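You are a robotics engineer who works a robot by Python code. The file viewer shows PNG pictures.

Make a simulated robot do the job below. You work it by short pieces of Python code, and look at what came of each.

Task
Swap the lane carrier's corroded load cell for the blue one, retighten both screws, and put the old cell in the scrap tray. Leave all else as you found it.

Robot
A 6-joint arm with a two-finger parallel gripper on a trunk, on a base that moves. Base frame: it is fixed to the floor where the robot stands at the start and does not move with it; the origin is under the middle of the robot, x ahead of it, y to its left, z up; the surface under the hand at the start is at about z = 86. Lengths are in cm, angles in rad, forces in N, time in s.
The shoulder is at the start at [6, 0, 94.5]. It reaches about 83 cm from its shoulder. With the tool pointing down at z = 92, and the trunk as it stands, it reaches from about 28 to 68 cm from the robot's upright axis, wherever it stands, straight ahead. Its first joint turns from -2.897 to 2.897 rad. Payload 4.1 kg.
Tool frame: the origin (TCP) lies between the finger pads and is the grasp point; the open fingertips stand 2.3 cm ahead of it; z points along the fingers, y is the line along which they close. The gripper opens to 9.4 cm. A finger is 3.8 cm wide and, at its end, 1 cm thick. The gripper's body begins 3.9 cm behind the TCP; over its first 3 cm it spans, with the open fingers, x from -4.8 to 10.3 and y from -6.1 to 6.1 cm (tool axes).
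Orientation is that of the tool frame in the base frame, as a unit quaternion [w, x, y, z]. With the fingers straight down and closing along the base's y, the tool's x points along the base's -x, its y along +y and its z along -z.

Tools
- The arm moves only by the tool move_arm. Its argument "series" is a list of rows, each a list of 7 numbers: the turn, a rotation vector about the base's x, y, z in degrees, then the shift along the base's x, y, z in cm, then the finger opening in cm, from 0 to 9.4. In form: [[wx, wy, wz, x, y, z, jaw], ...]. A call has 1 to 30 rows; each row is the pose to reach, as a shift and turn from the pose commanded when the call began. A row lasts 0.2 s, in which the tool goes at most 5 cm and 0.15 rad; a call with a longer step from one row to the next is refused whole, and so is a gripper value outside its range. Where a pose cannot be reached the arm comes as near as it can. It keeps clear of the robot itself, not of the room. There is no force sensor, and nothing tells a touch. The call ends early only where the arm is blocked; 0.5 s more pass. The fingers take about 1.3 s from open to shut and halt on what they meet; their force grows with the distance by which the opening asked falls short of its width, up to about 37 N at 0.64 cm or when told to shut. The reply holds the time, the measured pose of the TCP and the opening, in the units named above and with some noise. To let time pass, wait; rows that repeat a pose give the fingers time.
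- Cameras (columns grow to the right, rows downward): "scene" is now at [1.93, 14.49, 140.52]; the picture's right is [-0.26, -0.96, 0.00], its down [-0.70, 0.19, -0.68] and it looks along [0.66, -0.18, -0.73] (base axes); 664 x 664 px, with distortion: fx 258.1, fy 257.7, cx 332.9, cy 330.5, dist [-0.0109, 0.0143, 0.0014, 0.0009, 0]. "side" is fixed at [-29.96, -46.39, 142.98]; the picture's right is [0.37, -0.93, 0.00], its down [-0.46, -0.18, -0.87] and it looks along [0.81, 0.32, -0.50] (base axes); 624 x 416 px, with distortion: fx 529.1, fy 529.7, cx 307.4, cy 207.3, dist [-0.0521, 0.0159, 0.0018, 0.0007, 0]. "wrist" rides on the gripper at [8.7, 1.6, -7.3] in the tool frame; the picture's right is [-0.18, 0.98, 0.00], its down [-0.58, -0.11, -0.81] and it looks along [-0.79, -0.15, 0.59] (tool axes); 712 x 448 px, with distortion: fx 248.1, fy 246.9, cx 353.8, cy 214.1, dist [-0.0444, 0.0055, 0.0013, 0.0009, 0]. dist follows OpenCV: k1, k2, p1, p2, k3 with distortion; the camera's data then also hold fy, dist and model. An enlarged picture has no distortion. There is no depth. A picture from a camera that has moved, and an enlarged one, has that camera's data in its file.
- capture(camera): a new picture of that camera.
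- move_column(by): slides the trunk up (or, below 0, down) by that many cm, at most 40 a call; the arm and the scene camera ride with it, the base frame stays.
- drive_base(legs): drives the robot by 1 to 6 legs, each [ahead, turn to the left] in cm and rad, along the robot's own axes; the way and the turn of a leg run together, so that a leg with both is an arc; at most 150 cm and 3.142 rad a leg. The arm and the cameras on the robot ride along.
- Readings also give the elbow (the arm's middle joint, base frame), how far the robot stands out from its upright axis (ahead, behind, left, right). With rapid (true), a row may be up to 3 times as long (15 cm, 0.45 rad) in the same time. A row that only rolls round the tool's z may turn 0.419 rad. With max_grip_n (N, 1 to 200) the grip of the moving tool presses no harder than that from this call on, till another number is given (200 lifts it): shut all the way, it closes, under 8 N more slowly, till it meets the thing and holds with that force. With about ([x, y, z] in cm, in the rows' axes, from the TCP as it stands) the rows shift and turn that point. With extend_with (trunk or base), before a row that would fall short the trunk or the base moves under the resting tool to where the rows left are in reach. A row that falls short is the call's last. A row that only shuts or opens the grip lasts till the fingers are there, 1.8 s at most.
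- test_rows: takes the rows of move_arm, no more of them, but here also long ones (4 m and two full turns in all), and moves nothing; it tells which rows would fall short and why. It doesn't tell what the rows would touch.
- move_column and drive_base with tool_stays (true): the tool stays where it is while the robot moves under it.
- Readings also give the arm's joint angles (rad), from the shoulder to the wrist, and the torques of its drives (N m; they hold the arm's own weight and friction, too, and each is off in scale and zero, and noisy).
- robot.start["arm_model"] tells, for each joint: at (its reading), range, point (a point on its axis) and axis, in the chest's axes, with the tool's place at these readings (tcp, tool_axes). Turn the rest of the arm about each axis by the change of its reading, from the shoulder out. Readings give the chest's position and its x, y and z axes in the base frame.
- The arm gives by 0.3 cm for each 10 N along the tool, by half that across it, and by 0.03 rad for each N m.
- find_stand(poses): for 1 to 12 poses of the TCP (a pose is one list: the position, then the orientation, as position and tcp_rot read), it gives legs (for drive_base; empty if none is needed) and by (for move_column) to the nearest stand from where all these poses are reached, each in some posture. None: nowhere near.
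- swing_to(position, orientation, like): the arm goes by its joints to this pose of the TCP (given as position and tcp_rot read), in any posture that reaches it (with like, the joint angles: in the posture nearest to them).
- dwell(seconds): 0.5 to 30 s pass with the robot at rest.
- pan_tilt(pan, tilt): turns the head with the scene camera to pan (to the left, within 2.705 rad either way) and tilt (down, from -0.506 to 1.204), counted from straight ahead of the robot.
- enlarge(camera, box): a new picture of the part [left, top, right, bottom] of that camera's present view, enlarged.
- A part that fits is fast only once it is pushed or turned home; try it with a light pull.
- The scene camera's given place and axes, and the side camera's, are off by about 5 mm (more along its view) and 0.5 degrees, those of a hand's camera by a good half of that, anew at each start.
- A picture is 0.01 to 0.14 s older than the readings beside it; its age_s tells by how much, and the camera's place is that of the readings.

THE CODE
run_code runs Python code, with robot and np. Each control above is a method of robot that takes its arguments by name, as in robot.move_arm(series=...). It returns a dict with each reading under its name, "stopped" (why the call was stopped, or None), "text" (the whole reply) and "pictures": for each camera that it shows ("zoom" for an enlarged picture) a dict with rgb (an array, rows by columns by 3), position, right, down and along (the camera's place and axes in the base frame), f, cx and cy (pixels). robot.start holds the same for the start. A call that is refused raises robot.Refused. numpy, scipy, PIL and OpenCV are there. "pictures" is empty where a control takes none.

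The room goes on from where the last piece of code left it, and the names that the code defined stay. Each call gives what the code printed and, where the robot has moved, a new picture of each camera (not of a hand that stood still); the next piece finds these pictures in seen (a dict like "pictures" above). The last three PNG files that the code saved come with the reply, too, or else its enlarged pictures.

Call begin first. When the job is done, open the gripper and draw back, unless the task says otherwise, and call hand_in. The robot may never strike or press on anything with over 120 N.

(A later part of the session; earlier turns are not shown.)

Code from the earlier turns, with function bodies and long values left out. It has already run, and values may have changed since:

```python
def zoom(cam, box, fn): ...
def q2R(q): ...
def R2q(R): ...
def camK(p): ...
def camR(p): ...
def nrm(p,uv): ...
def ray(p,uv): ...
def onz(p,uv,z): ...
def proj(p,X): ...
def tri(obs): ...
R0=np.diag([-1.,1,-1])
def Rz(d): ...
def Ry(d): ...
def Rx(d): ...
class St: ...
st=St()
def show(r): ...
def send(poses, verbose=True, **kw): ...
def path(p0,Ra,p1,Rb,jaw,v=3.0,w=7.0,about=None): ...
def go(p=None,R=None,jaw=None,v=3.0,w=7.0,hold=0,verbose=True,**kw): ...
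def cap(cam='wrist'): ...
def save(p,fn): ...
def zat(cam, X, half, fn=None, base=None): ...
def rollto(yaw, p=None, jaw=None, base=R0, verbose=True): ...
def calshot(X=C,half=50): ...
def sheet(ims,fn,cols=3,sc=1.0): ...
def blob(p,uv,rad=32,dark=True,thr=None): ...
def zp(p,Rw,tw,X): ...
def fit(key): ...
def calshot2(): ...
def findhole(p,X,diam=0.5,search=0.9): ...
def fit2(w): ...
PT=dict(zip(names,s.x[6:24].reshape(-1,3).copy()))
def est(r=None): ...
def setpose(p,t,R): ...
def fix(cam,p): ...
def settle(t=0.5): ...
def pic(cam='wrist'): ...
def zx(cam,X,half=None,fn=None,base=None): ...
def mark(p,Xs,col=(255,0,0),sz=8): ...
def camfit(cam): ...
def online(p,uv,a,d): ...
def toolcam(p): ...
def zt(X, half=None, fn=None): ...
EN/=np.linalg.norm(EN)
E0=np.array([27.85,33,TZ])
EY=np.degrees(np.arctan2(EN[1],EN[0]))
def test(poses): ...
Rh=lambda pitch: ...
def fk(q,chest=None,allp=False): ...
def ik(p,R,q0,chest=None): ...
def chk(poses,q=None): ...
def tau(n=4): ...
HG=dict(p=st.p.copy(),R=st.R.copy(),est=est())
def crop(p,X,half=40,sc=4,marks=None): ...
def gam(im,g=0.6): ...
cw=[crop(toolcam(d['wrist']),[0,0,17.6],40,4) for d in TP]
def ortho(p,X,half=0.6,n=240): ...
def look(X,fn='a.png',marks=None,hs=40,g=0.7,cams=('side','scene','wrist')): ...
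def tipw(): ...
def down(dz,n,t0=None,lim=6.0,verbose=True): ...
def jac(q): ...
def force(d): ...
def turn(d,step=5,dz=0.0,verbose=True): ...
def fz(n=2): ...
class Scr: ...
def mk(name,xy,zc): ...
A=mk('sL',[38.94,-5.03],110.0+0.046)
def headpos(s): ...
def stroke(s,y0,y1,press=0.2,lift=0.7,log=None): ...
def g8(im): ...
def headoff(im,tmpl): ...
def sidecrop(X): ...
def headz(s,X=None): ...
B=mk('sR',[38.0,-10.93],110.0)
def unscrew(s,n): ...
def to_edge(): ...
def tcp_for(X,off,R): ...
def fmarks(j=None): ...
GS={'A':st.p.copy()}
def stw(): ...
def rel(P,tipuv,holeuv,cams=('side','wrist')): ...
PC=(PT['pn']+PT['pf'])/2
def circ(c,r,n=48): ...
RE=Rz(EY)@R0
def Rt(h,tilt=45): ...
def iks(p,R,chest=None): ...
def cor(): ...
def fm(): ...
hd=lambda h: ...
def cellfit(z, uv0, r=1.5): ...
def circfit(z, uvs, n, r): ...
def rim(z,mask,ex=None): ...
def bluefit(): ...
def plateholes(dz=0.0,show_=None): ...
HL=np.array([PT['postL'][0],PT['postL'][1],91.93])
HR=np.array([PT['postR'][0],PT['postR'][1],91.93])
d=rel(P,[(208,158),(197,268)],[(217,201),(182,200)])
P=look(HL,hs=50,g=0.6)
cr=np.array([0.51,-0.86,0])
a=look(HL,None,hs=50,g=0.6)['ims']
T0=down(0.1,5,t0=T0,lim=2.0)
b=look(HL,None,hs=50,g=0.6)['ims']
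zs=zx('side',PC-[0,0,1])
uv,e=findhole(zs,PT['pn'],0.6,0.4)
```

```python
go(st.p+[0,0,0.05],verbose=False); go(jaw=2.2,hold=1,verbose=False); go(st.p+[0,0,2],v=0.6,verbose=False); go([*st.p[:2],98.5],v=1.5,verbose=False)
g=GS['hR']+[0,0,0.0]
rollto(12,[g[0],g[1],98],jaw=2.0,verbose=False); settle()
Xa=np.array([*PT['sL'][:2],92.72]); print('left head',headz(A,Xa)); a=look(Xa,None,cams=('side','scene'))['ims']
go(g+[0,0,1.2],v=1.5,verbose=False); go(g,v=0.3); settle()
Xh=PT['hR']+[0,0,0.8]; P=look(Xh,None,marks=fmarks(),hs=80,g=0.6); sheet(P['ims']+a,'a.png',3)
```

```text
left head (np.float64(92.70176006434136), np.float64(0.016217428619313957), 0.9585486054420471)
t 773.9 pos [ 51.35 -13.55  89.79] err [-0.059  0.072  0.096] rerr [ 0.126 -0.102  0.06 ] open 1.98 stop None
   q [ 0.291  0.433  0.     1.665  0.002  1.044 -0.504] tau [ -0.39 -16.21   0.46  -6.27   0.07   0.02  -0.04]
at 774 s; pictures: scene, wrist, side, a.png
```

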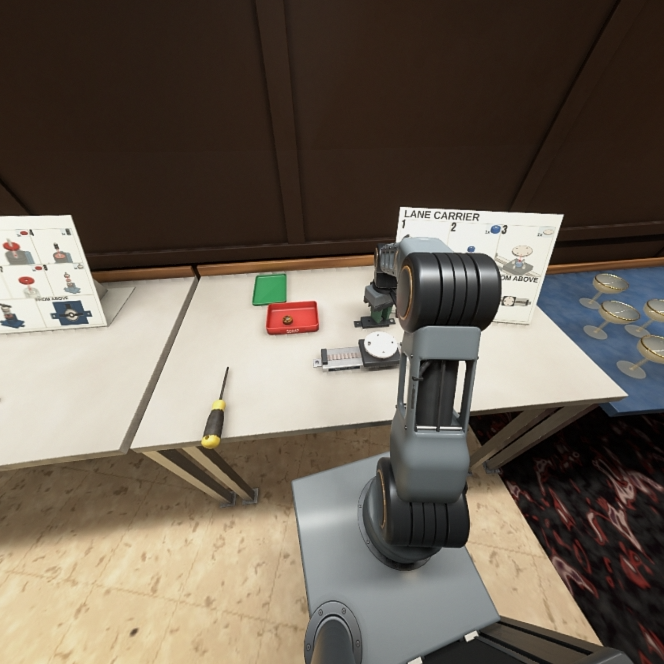

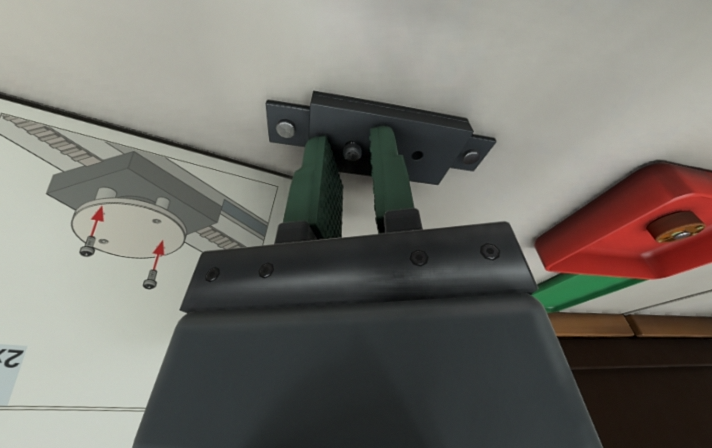

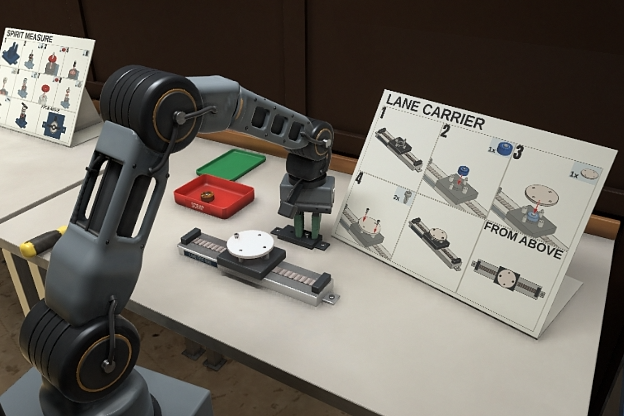

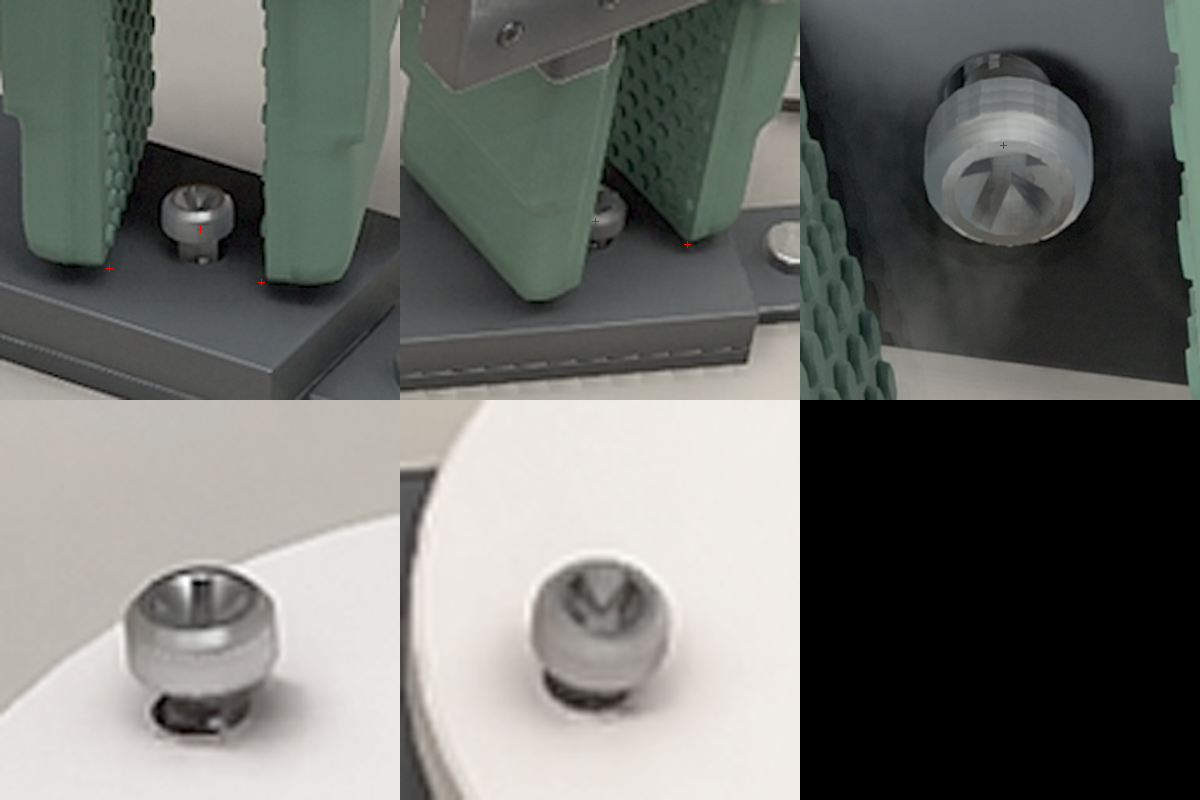

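```python
go(st.p+[0,0,-0.05],verbose=False); go(jaw=0,max_grip_n=10); settle(); T0=tau(2)
go(st.p+[0,0,0.3],v=0.1,verbose=False); print('F',fz(2))
go(st.p+[0,0,1.2],v=0.2,verbose=False); go([*st.p[:2],98],v=1.5,verbose=False)
R18=Rz(18)@R0; ST=np.array([0.87,0.03,3.2])
g=tcp_for(HR+[0,0,0.35],ST,R18)+[0.08,-0.05,0]
rollto(18,[g[0],g[1],98],verbose=False); go(g+[0,0,1],v=1,verbose=False); go(g,v=0.3); settle()
P=look(HR,marks=[HR,stw()],hs=50,g=0.6)
```

```text
t 776.3 pos [ 51.34 -13.61  89.81] err [-0.069  0.012  0.166] rerr [ 0.126 -0.102  0.06 ] open 0.85 stop None
   q [ 0.291  0.433  0.     1.665  0.002  1.044 -0.504] tau [ -0.15 -15.21   0.6   -6.29   0.05   0.15  -0.08]
F -2.8881807719450707
t 786.4 pos [ 38.55 -10.76  95.4 ] err [-0.256 -0.034 -0.08 ] rerr [ 0.131 -0.095  0.058] open 0.85 stop None
   q [ 0.319 -0.024  0.     2.084  0.002  1.08  -0.635] tau [ 0.09 -9.11  0.52 -6.65  0.06  0.04 -0.09]
at 787 s; pictures: scene, wrist, side, a.png
```

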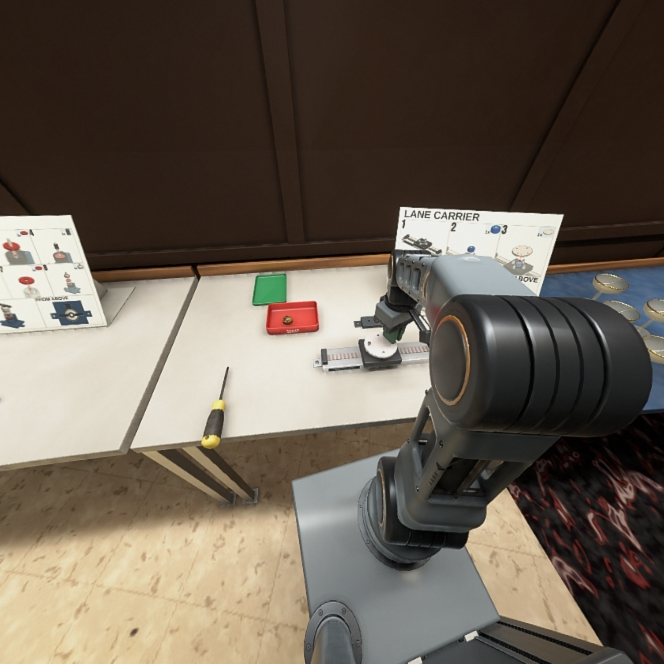

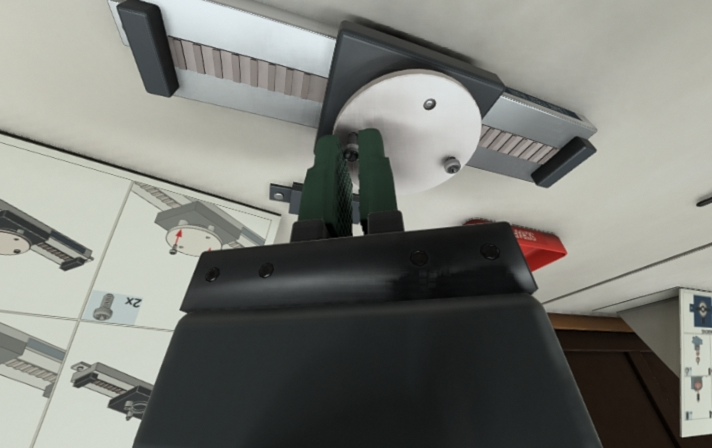

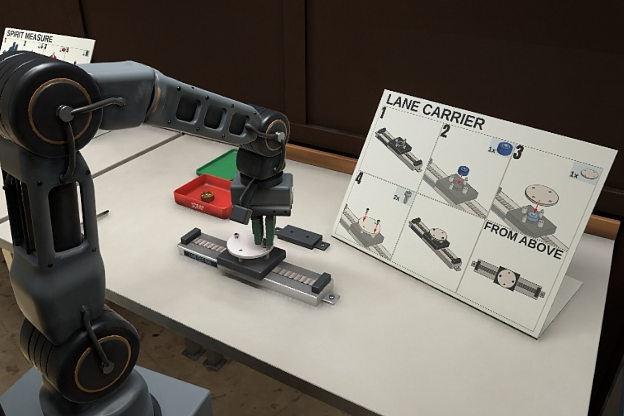

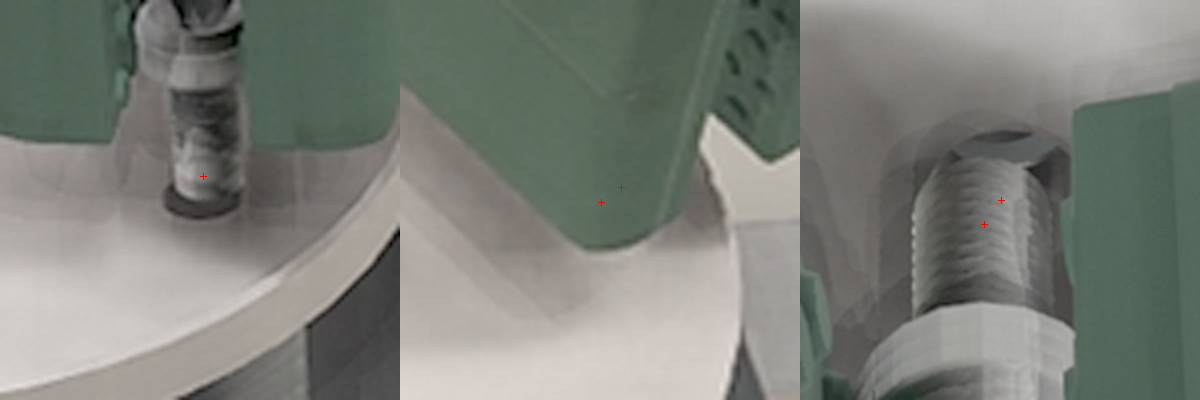

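```python
d=rel(P,[(210,187),(182,200)],[(202,199),(212,194)])
go(st.p+[d[0]*0.7,d[1]*0.7,0.0],hold=1); settle()
P=look(HR,hs=50,g=0.6)
```

```text
tip [ 37.77  -11.019  92.136] [0.025 0.025] hole [ 37.873 -10.896  91.939] [0.024 0.024] d [ 0.103  0.123 -0.198]
t 787.4 pos [ 38.73 -10.63  95.52] err [-0.148  0.01   0.04 ] rerr [ 0.018 -0.113  0.058] open 0.85 stop None
   q [ 0.312 -0.023  0.     2.08   0.002  1.08  -0.628] tau [-0.42 -8.75  0.38 -6.82  0.05  0.18 -0.04]
at 788 s; pictures: scene, wrist, side, a.png
```

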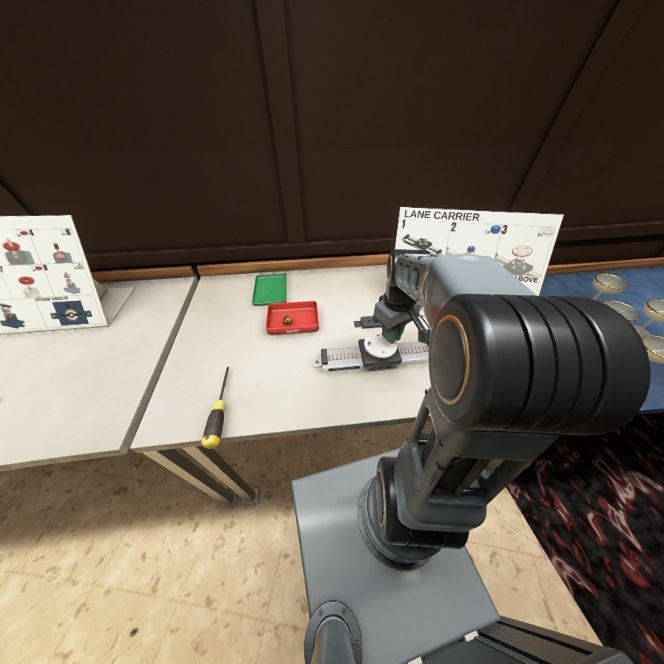

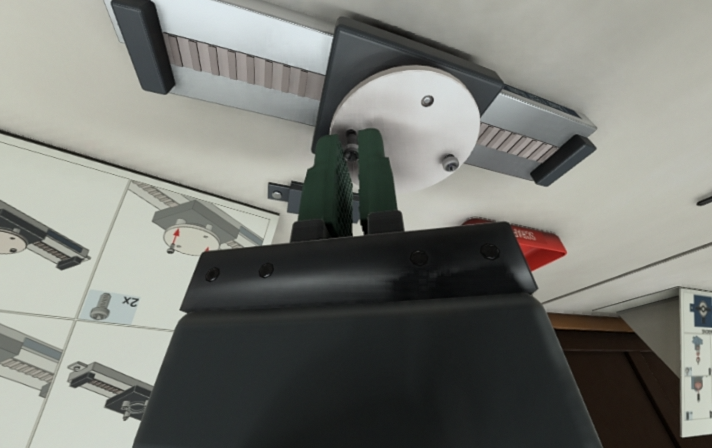

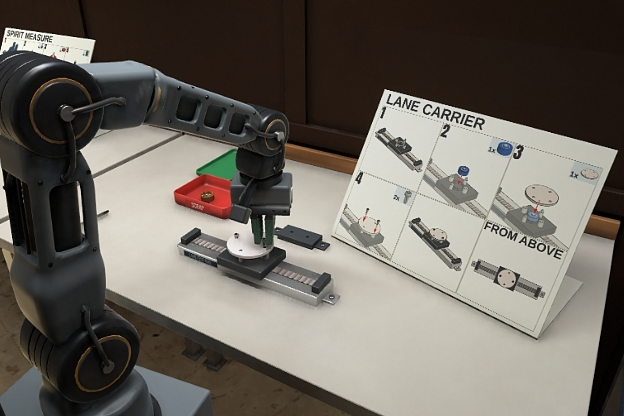

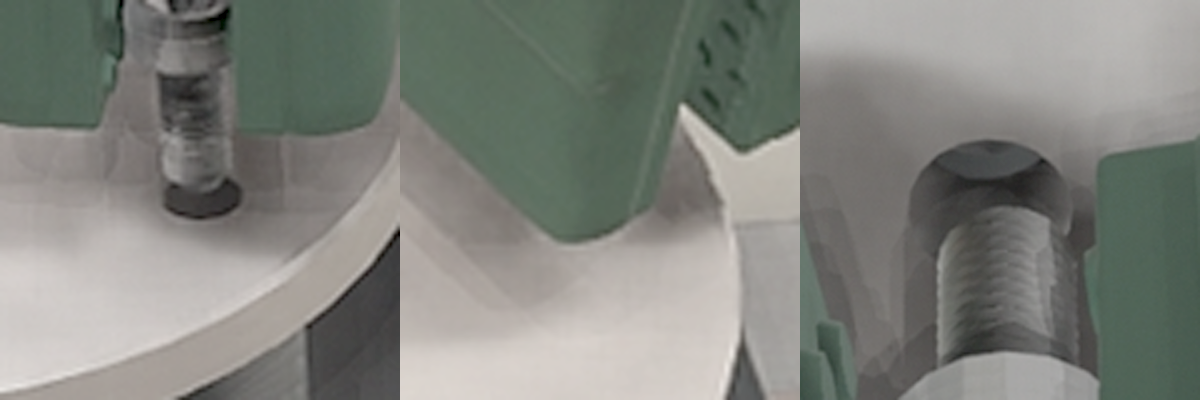

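```python
d=rel(P,[(197,175),(207,248)],[(202,199),(192,205)])
go(st.p+[d[0]*0.45,d[1]*0.45,-0.1],hold=1,verbose=False); settle(); a=look(HR,None,hs=50,g=0.6)['ims']
T0=down(0.12,9,lim=2.0); b=look(HR,None,hs=50,g=0.6)['ims']; sheet(a+b,'a.png',3)
```

```text
tip [ 37.92  -10.879  92.137] [0.013 0.013] hole [ 37.855 -10.942  91.985] [0.013 0.013] d [-0.065 -0.063 -0.152]
95.26 [38.8, -10.63, 95.34] dtau [ 0.11  -0.055 -0.17   0.07  -0.003 -0.007 -0.012] Fz 0.1
95.14 [38.62, -10.6, 95.32] dtau [-0.065 -0.06  -0.08   0.105 -0.013 -0.007  0.018] Fz 0.2
95.02 [38.8, -10.69, 95.15] dtau [ 0.085 -0.22  -0.035  0.105  0.012  0.003 -0.007] Fz 0.1
94.9 [38.84, -10.7, 95.09] dtau [ 0.06  -0.08  -0.065  0.035 -0.008 -0.007  0.003] Fz 0.0
94.78 [38.77, -10.66, 94.84] dtau [ 0.05  -0.205 -0.1    0.095  0.007  0.008 -0.022] Fz 0.1
94.66 [38.67, -10.59, 94.69] dtau [-0.165 -0.1   -0.105  0.26   0.022 -0.022  0.003] Fz 0.6
94.54 [38.71, -10.64, 94.59] dtau [-0.39  -0.415 -0.185  0.195  0.152  0.018  0.003] Fz 0.2
94.42 [38.7, -10.64, 94.58] dtau [-0.19   0.875 -0.2    0.91   0.082 -0.022  0.003] Fz 2.8
at 803 s; pictures: scene, wrist, side, a.png
```

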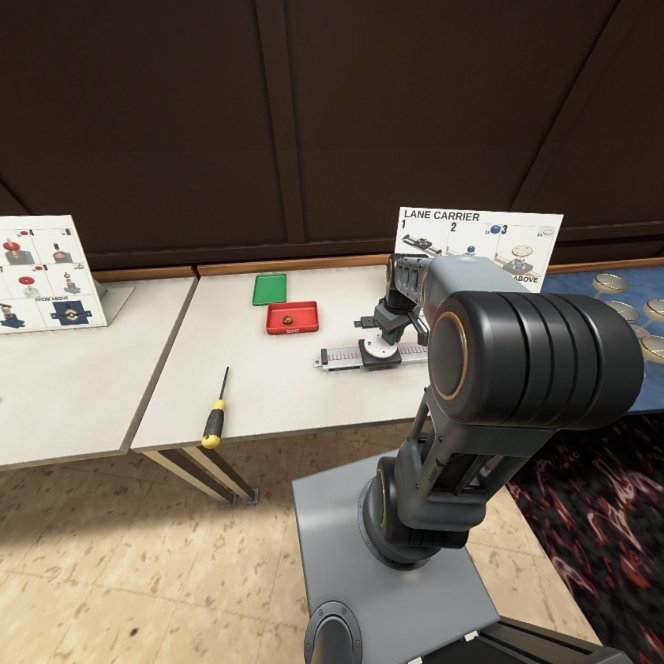

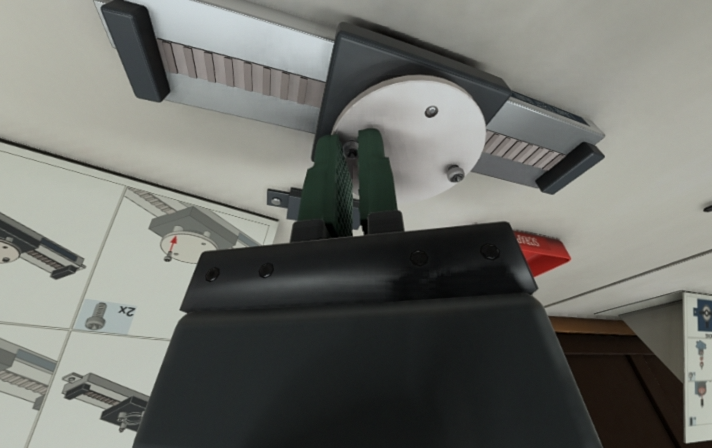

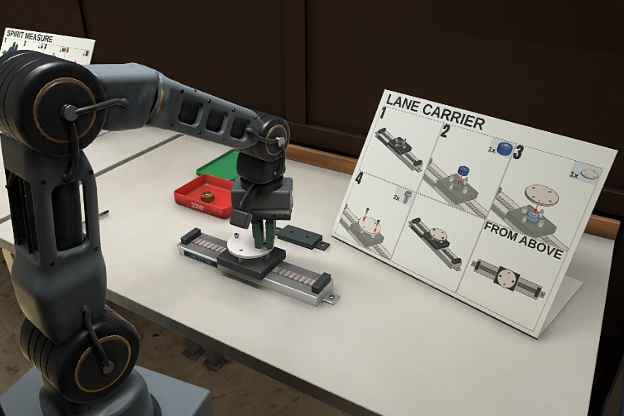

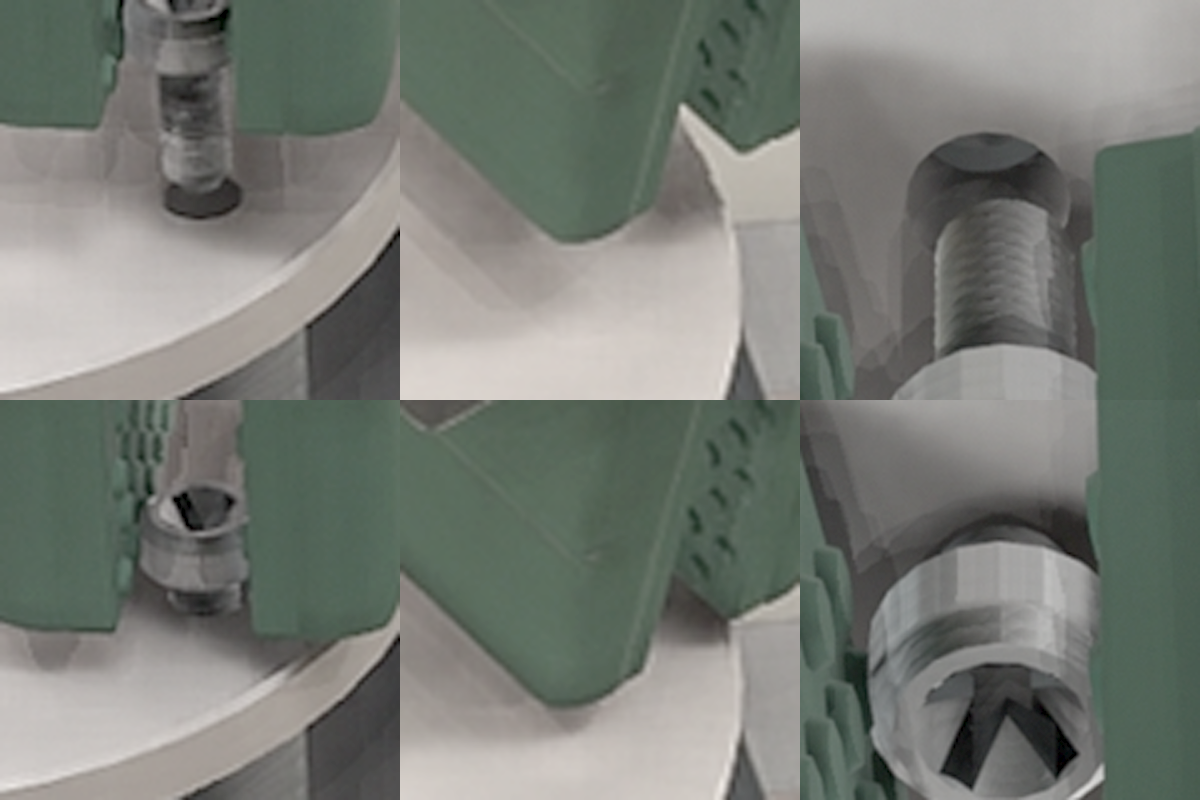

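```python
go(st.p+[0,0,0.08],verbose=False); go(jaw=2.2,hold=1,verbose=False); go(st.p+[0,0,2],v=0.6,verbose=False); go([*st.p[:2],99],v=1.5,verbose=False)
go([42,-8.5,101],Rz(EY)@Ry(30)@R0,jaw=5.5,w=5,verbose=False); settle()
XA=np.array([*PT['sL'][:2],92.75]); XB=np.array([*PT['sR'][:2],92.75]); print(headz(A,XA),headz(B,XB))
a=[gam(ortho(zx('wrist',X),X,0.6,400),0.7) for X in (XA,XB)]+[gam(sidecrop(X)['rgb'],0.7) for X in (XA,XB)]; sheet(a,'a.png',4,0.8)
go([38,-5,104],RE,w=6,verbose=False); st.yaw=EY
rollto(90,[38,12,104],verbose=False); rollto(EY+180,[33,28,104],verbose=False)
go(E0-EN*3+[0,0,16],Rh(45),w=6,verbose=False); go(E0-EN*8+[0,0,10],Rh(5),w=6,verbose=False)
go(HG['p']-EN*6.5+[0,0,0.35],v=2,verbose=False); go(HG['p']-EN*2.8+[0,0,0.35],v=1); settle(); zt([0,0,5],110,'b.png')
```

```text
(np.float64(92.70176006434136), np.float64(0.016217428619313957), 0.9555315375328064) (np.float64(92.67610882487287), np.float64(0.06467779795497668), 0.8742182850837708)
t 822.3 pos [25.18 33.53 88.3 ] err [-0.059  0.075 -0.03 ] rerr [ 0.023 -0.044  0.116] open 5.53 stop None
   q [-1.522  0.548  0.     2.182 -1.443  1.532 -0.407] tau [ -0.46 -14.73   0.33  -3.05  -0.24   1.08  -0.05]
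at 823 s; pictures: scene, wrist, side, a.png, b.png
```

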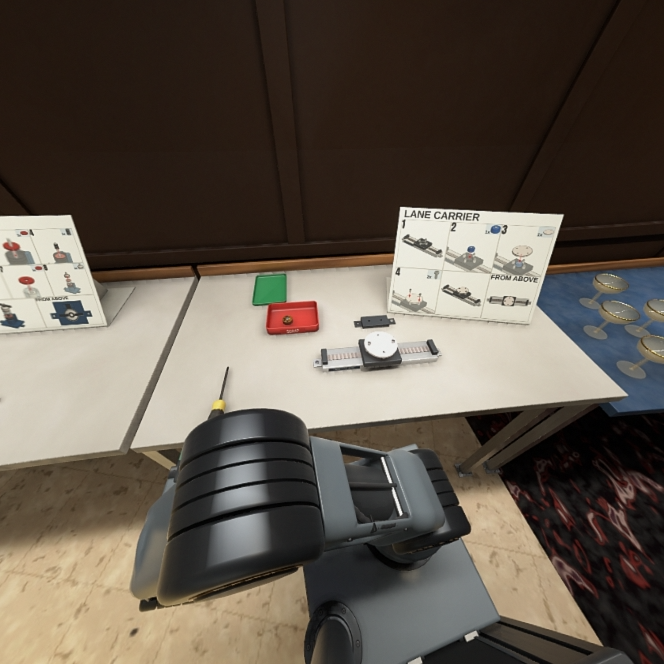

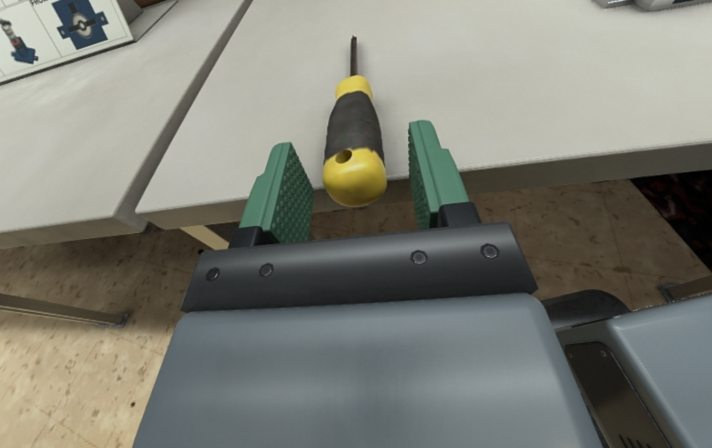

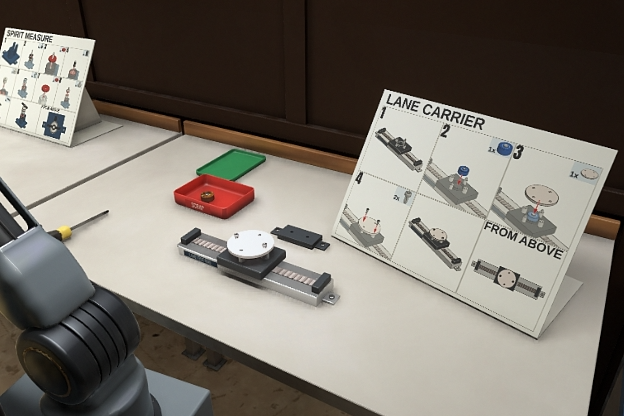

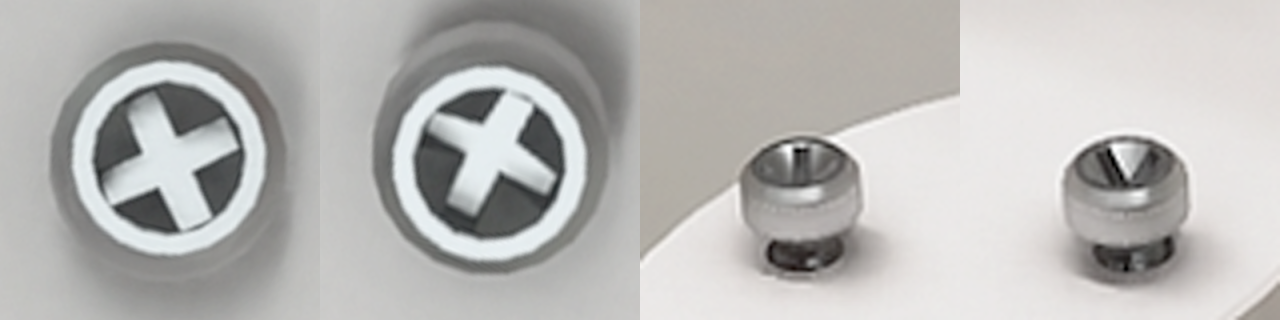

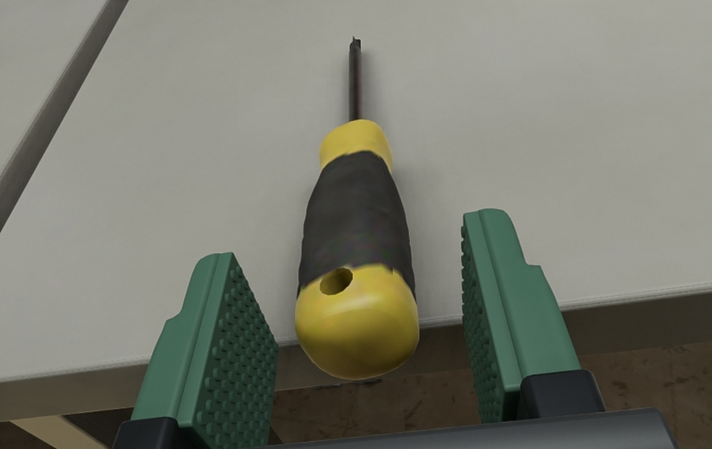

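```python
SLOT={'sL':24,'sR':-28}
go(HG['p']+[0,0,0.25],v=0.5,verbose=False); go(HG['p']+[0,0,0.03],v=0.1,hold=1,verbose=False); print(tau(2))
go(jaw=0,max_grip_n=20,verbose=False); settle(); go(jaw=0,max_grip_n=200,hold=2); settle()
go(st.p+[0,0,4],v=1,verbose=False); settle(); z=zt([0,0,10],56); save(mark(toolcam(z),[[0,0,18],[0,0,8],[0,0,12]]),'b.png')
go([28,33,104],Rh(5),v=2.5,verbose=False); go([30,32,111],Rh(45),w=6,verbose=False); go([34,29,115],Rh(90),w=6,verbose=False); st.yaw=EY+180
rollto(150,[38,15,115],verbose=False); rollto(150,[38,-7.6,114],verbose=False); go([38,-7.6,111.8],v=1,verbose=False)
TP2=[]
for yaw in (110,20,-70,-160):
    rollto(yaw,verbose=False); settle(); t,R=est(); X=t+R@[0,0,17.6]
    TP2.append(dict(yaw=yaw,t=t,R=R,cmd=st.p.copy(),side=zx('side',X),scene=zx('scene',X),wrist=zt([0,0,18])))
Xc=np.array([38,-7.6,94.2])
cs2=[crop(d['side'],Xc,40,4) for d in TP2]; cc2=[crop(d['scene'],Xc,32,5) for d in TP2]
cw2=crop(toolcam(TP2[0]['wrist']),[0,0,17.6],40,4)
sheet([gam(c['rgb']) for c in cs2+cc2+[cw[0],cw2]],'a.png',4)
```

```text
[ -0.37  -13.655   0.5    -2.935  -0.19    0.715  -0.04 ]
t 829.2 pos [27.94 33.08 88.03] err [-0.066  0.054  0.02 ] rerr [-0.049  0.124  0.039] open 3.28 stop None
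   q [-1.445  0.55   0.     2.185 -1.51   1.499 -0.408] tau [ -0.43 -14.06   0.49  -3.43  -0.34   0.99  -0.08]
at 848 s; pictures: scene, wrist, side, b.png, a.png
```

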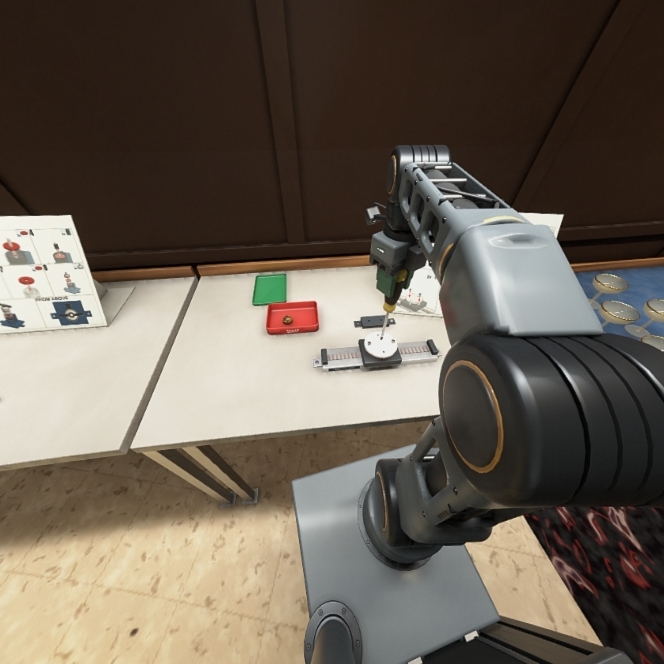

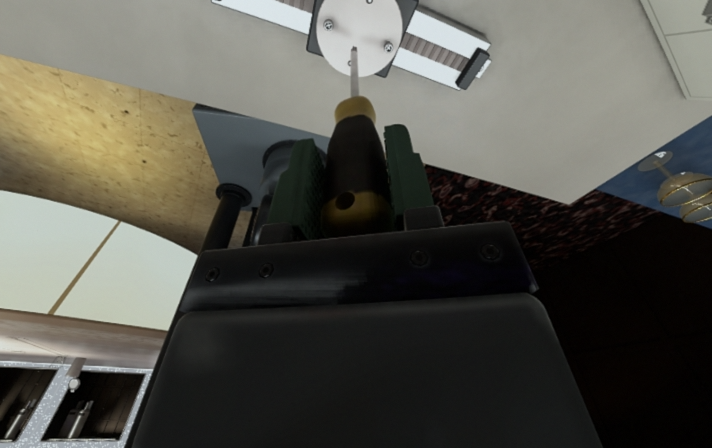

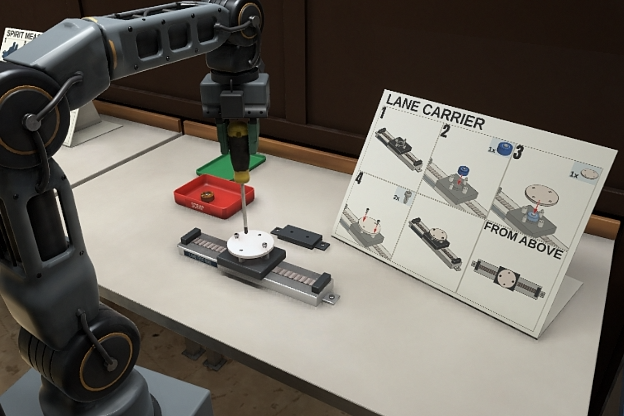

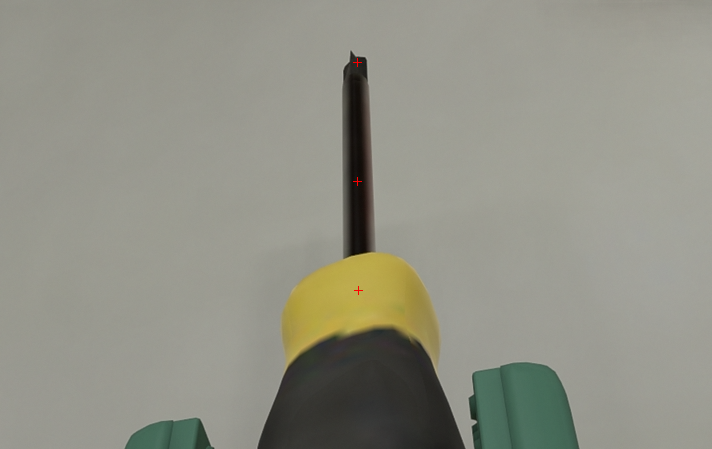

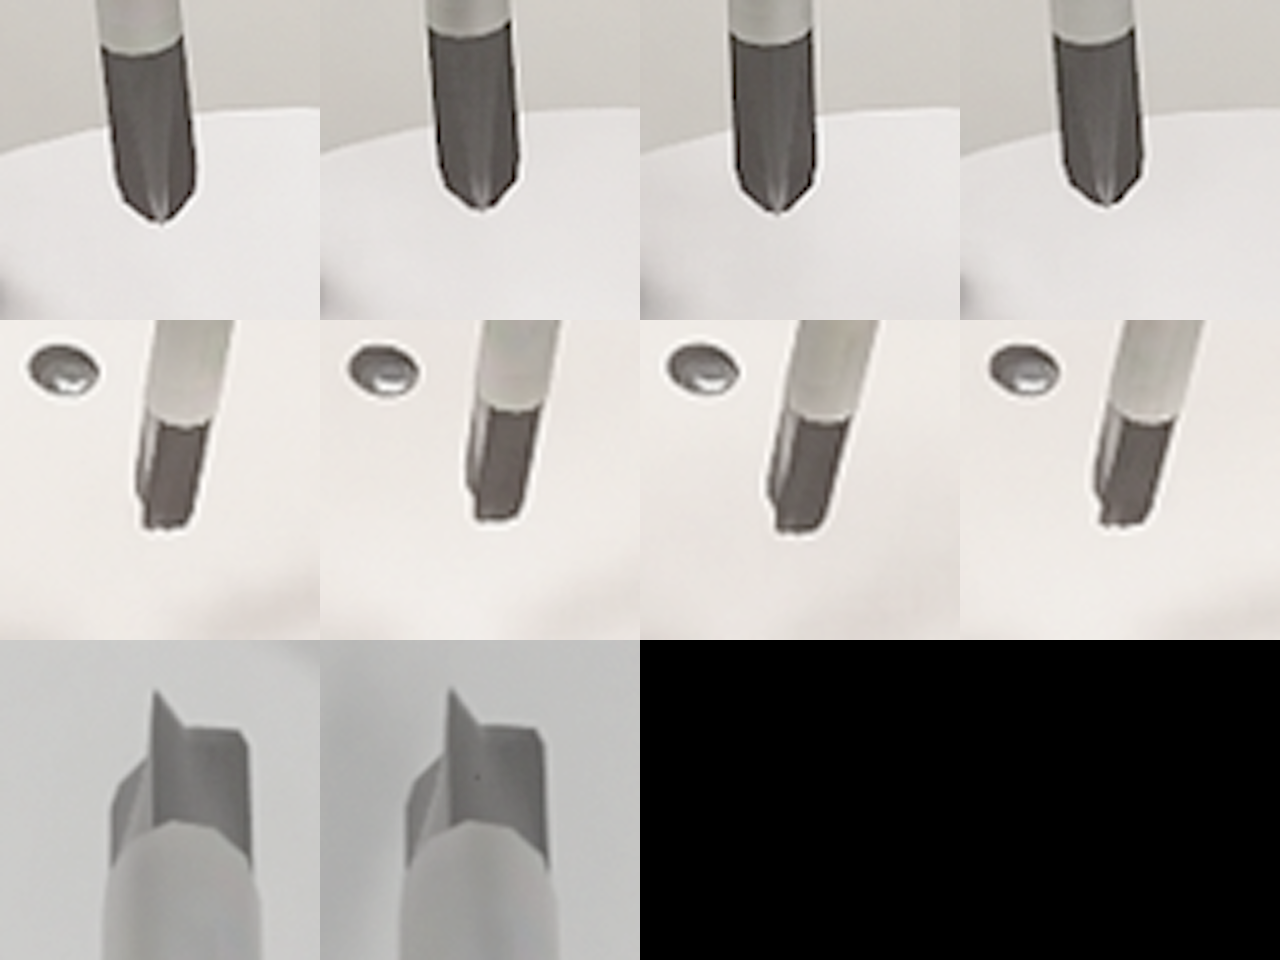

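```python
sp=[(161,221),(482,209),(777,211),(1108,205)]; cp=[(162,203),(495,197),(797,209),(1121,203)]
ds=[]
for k,d in enumerate(TP2):
    off=np.array([k*320,0]); X,e=tri([(cs2[k],np.array(sp[k])-off),(cc2[k],np.array(cp[k])-off)]); ds.append(X-d['cmd'])
    print(d['yaw'],X,np.round(e,3),'tool',d['R'].T@(X-d['t']),'vs cmd',X-d['cmd'])
DT=np.mean(ds,0); print(DT)
# contact height for a tight screw was 110.0 with a tip offset of -18.02
ZT=110.0-18.02-DT[2]; print('ZT',ZT)
PITCH=0.08
A=mk('sL',np.array([38.84,-4.99])-DT[:2],ZT+0.42); B=mk('sR',np.array([37.92,-10.93])-DT[:2],ZT+0.42)
A.deg=B.deg=0.42/PITCH*360
y0=SLOT['sL']-10.5+90; print(y0)
rollto(y0,verbose=False); go([*A.xy,st.p[2]],verbose=False); go([*A.xy,A.zc+0.6],v=0.3); settle()
P=look(headpos(A))
```

```text
110 [37.916 -7.632 93.751] [0.012 0.012] tool [ 0.141  0.028 18.019] vs cmd [ -0.084  -0.032 -18.049]
20 [37.835 -7.689 93.909] [0.01 0.01] tool [ 0.138  0.008 17.989] vs cmd [ -0.165  -0.089 -17.891]
-70 [37.781 -7.512 93.88 ] [0.004 0.004] tool [ 0.037 -0.122 17.935] vs cmd [ -0.219   0.088 -17.92 ]
-160 [37.817 -7.551 93.909] [0.001 0.001] tool [-0.076 -0.003 17.958] vs cmd [ -0.183   0.049 -17.891]
[ -0.163   0.004 -17.938]
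ZT 109.91779456241308
103.5
t 853.3 pos [ 39.05  -5.05 110.83] err [ 0.047 -0.056 -0.108] rerr [-0.071 -0.09  -0.104] open 3.27 stop None
   q [ 0.152 -0.133  0.     1.731  0.     1.541 -1.955] tau [-0.46 -8.75  0.51 -7.29  0.04  0.06 -0.06]
at 854 s; pictures: scene, wrist, side, a.png
```

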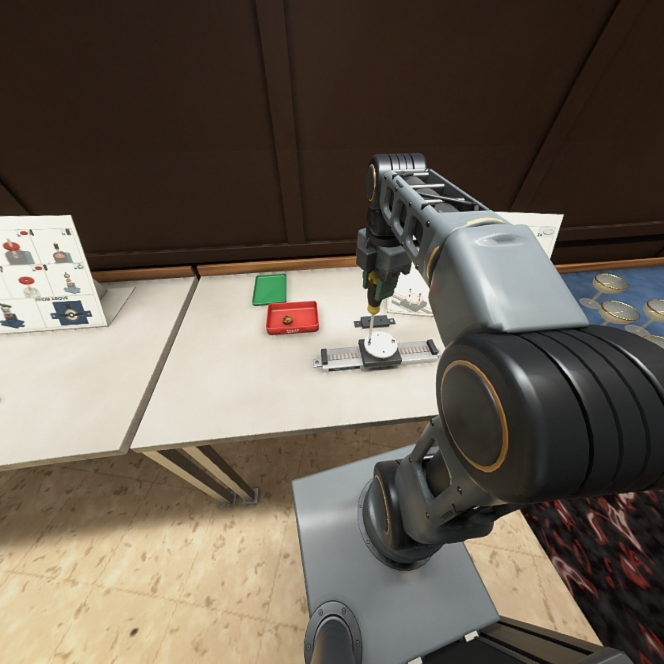

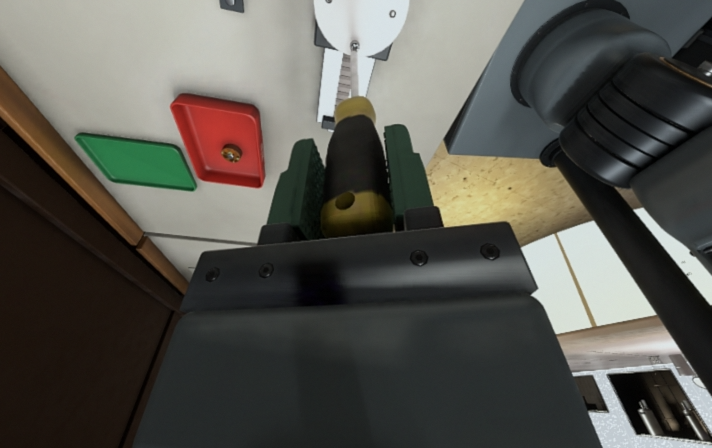

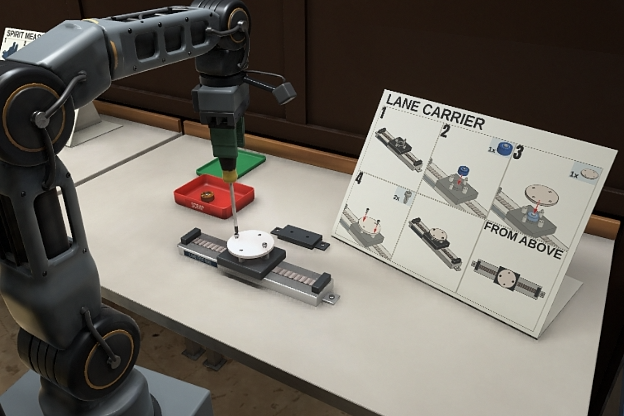

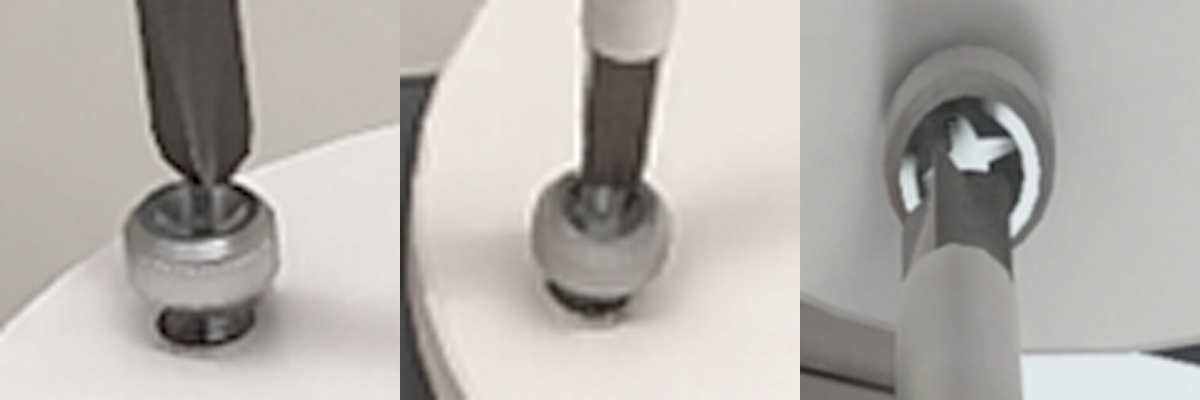

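```python
A.xy=A.xy+[-0.03,0.04]; go([*A.xy,st.p[2]],verbose=False)
T0=down(0.15,7,lim=5.0); ims=look(headpos(A),None)['ims']
for k in range(6):
    turn(-(st.yaw+135)/(6-k),6,dz=-0.005)
ims+=look(headpos(A),None)['ims']; print(headz(A))
sheet(ims,'a.png',3,0.9)
```

```text
110.79 [38.65, -5.03, 110.68] dtau [ 0.077  0.287 -0.03  -0.25   0.033  0.025 -0.022] Fz -0.4
110.64 [38.83, -4.95, 110.72] dtau [ 0.047  0.167 -0.065 -0.08  -0.007 -0.07  -0.012] Fz -0.1
110.49 [38.97, -5.11, 110.57] dtau [ 0.082 -0.358 -0.01  -0.515 -0.002 -0.355  0.008] Fz -1.4
110.34 [38.82, -5.07, 110.5] dtau [-0.038  1.322 -0.03   0.72   0.003 -0.295  0.018] Fz 2.5
110.19 [38.77, -5.06, 110.5] dtau [-0.033  2.167 -0.17   1.705  0.018 -0.175 -0.007] Fz 5.3
yaw 63.8 z 110.18 [38.86, -4.88, 110.6] rerr [-0.218  0.134  0.006] tau7 -0.03 Fz 5.2 open 3.27
yaw 24.0 z 110.18 [38.77, -4.88, 110.5] rerr [-0.041 -0.36   0.238] tau7 -0.04 Fz 6.5 open 3.27
yaw -15.8 z 110.17 [38.75, -4.88, 110.49] rerr [-0.161 -0.325  0.235] tau7 -0.02 Fz 6.8 open 3.27
yaw -55.5 z 110.17 [38.91, -4.9, 110.41] rerr [-0.459  0.112 -0.038] tau7 -0.04 Fz 3.3 open 3.27
yaw -95.2 z 110.16 [38.86, -4.9, 110.4] rerr [-0.324  0.015 -0.018] tau7 -0.02 Fz 3.4 open 3.27
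yaw -135.0 z 110.16 [38.77, -4.96, 110.32] rerr [-0.212 -0.088 -0.078] tau7 -0.08 Fz 4.0 open 3.27
(np.float64(92.64420570210777), np.float64(0.020213584147662958), 0.9600837230682373)
at 873 s; pictures: scene, wrist, side, a.png
```

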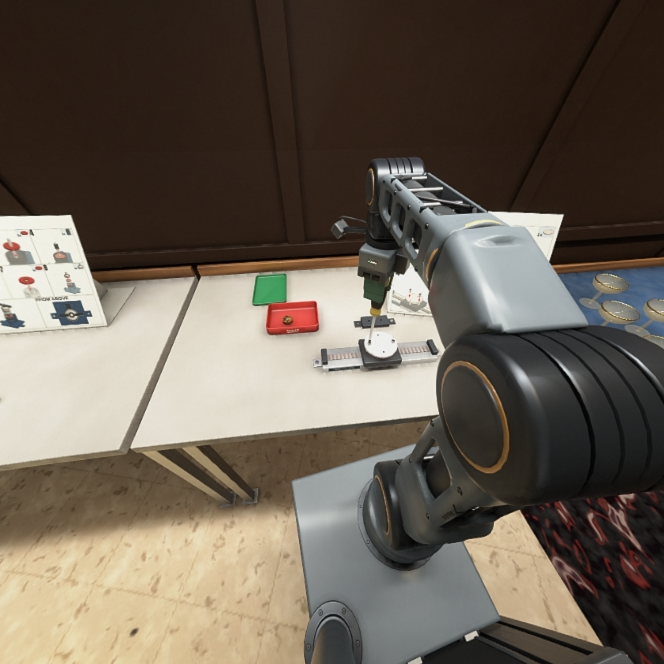

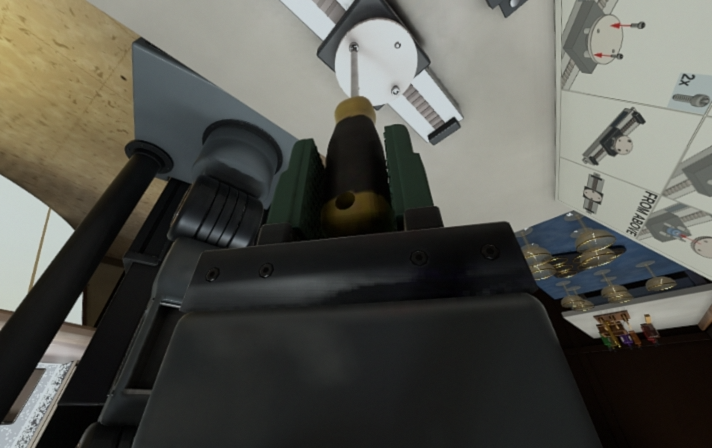

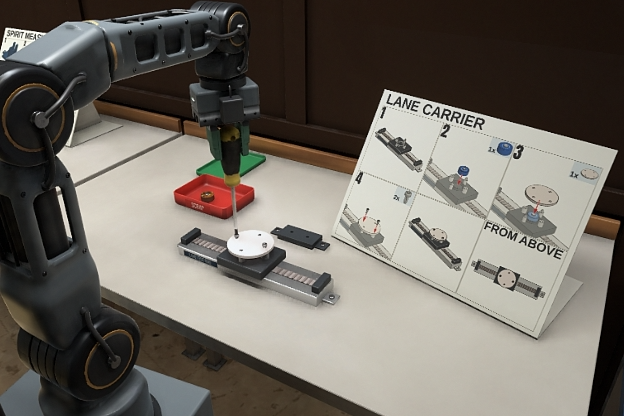

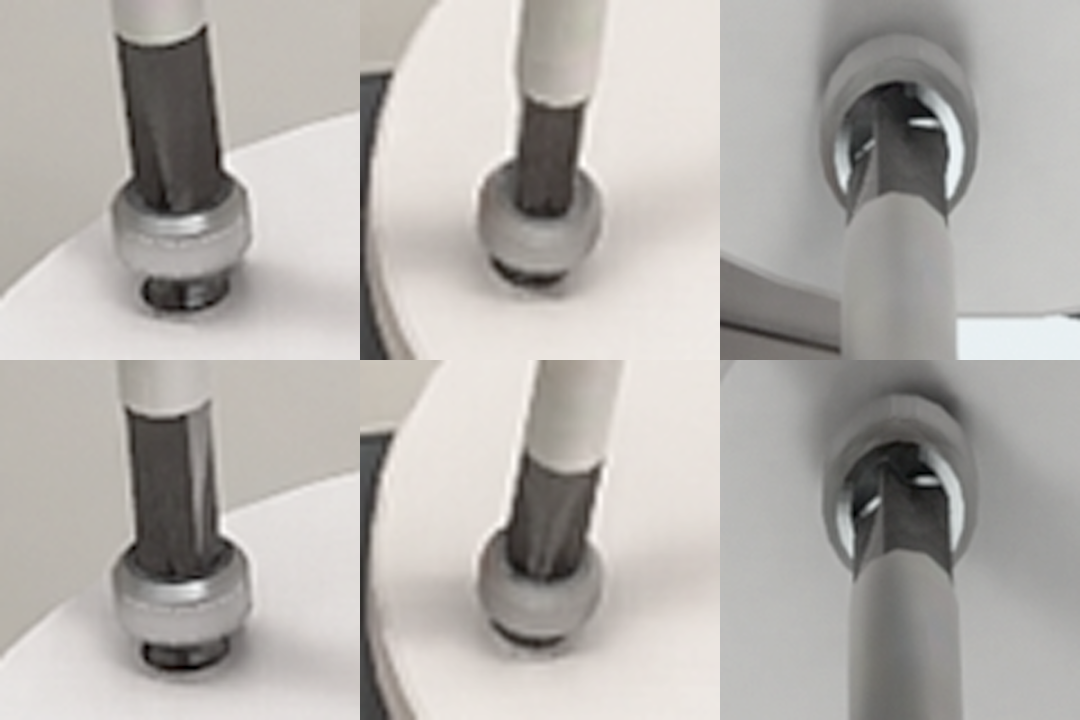

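```python
A.zc-=0.055; A.deg-=238.5
turn(2,2,verbose=False); go([*A.xy,A.zc+0.7],v=0.25,verbose=False); settle()
def screwin(s,n):
    L=[]; h0=headz(s)[0]
    for k in range(n):
        if not stroke(s,137,-135,press=0.18,log=L): break
        h,e,mx=headz(s); print('   head z %.3f sink %.3f lat %.3f score %.2f'%(h,h0-h,e,mx))
        if abs(h0-h-0.75*PITCH)>0.03 or mx<0.7 or st.last['joint torques'][6]>0.15: break
        h0=h
    sheet(L[-16:],'a.png',4,0.7); return L
L=screwin(A,4)
```

```text
sL deg 1379.5 F0 6.2 F1 6.0 t7 -0.07 t 892.2
   head z 92.588 sink 0.065 lat 0.022 score 0.95
sL deg 1107.5 F0 5.5 F1 5.6 t7 -0.03 t 908.7
   head z 92.525 sink 0.063 lat 0.018 score 0.93
sL deg 835.5 F0 6.0 F1 5.1 t7 -0.05 t 925.1
   head z 92.471 sink 0.055 lat 0.018 score 0.91
sL deg 563.5 F0 5.1 F1 5.3 t7 -0.06 t 941.7
   head z 92.414 sink 0.057 lat 0.019 score 0.91
at 942 s; pictures: scene, wrist, side, a.png
```

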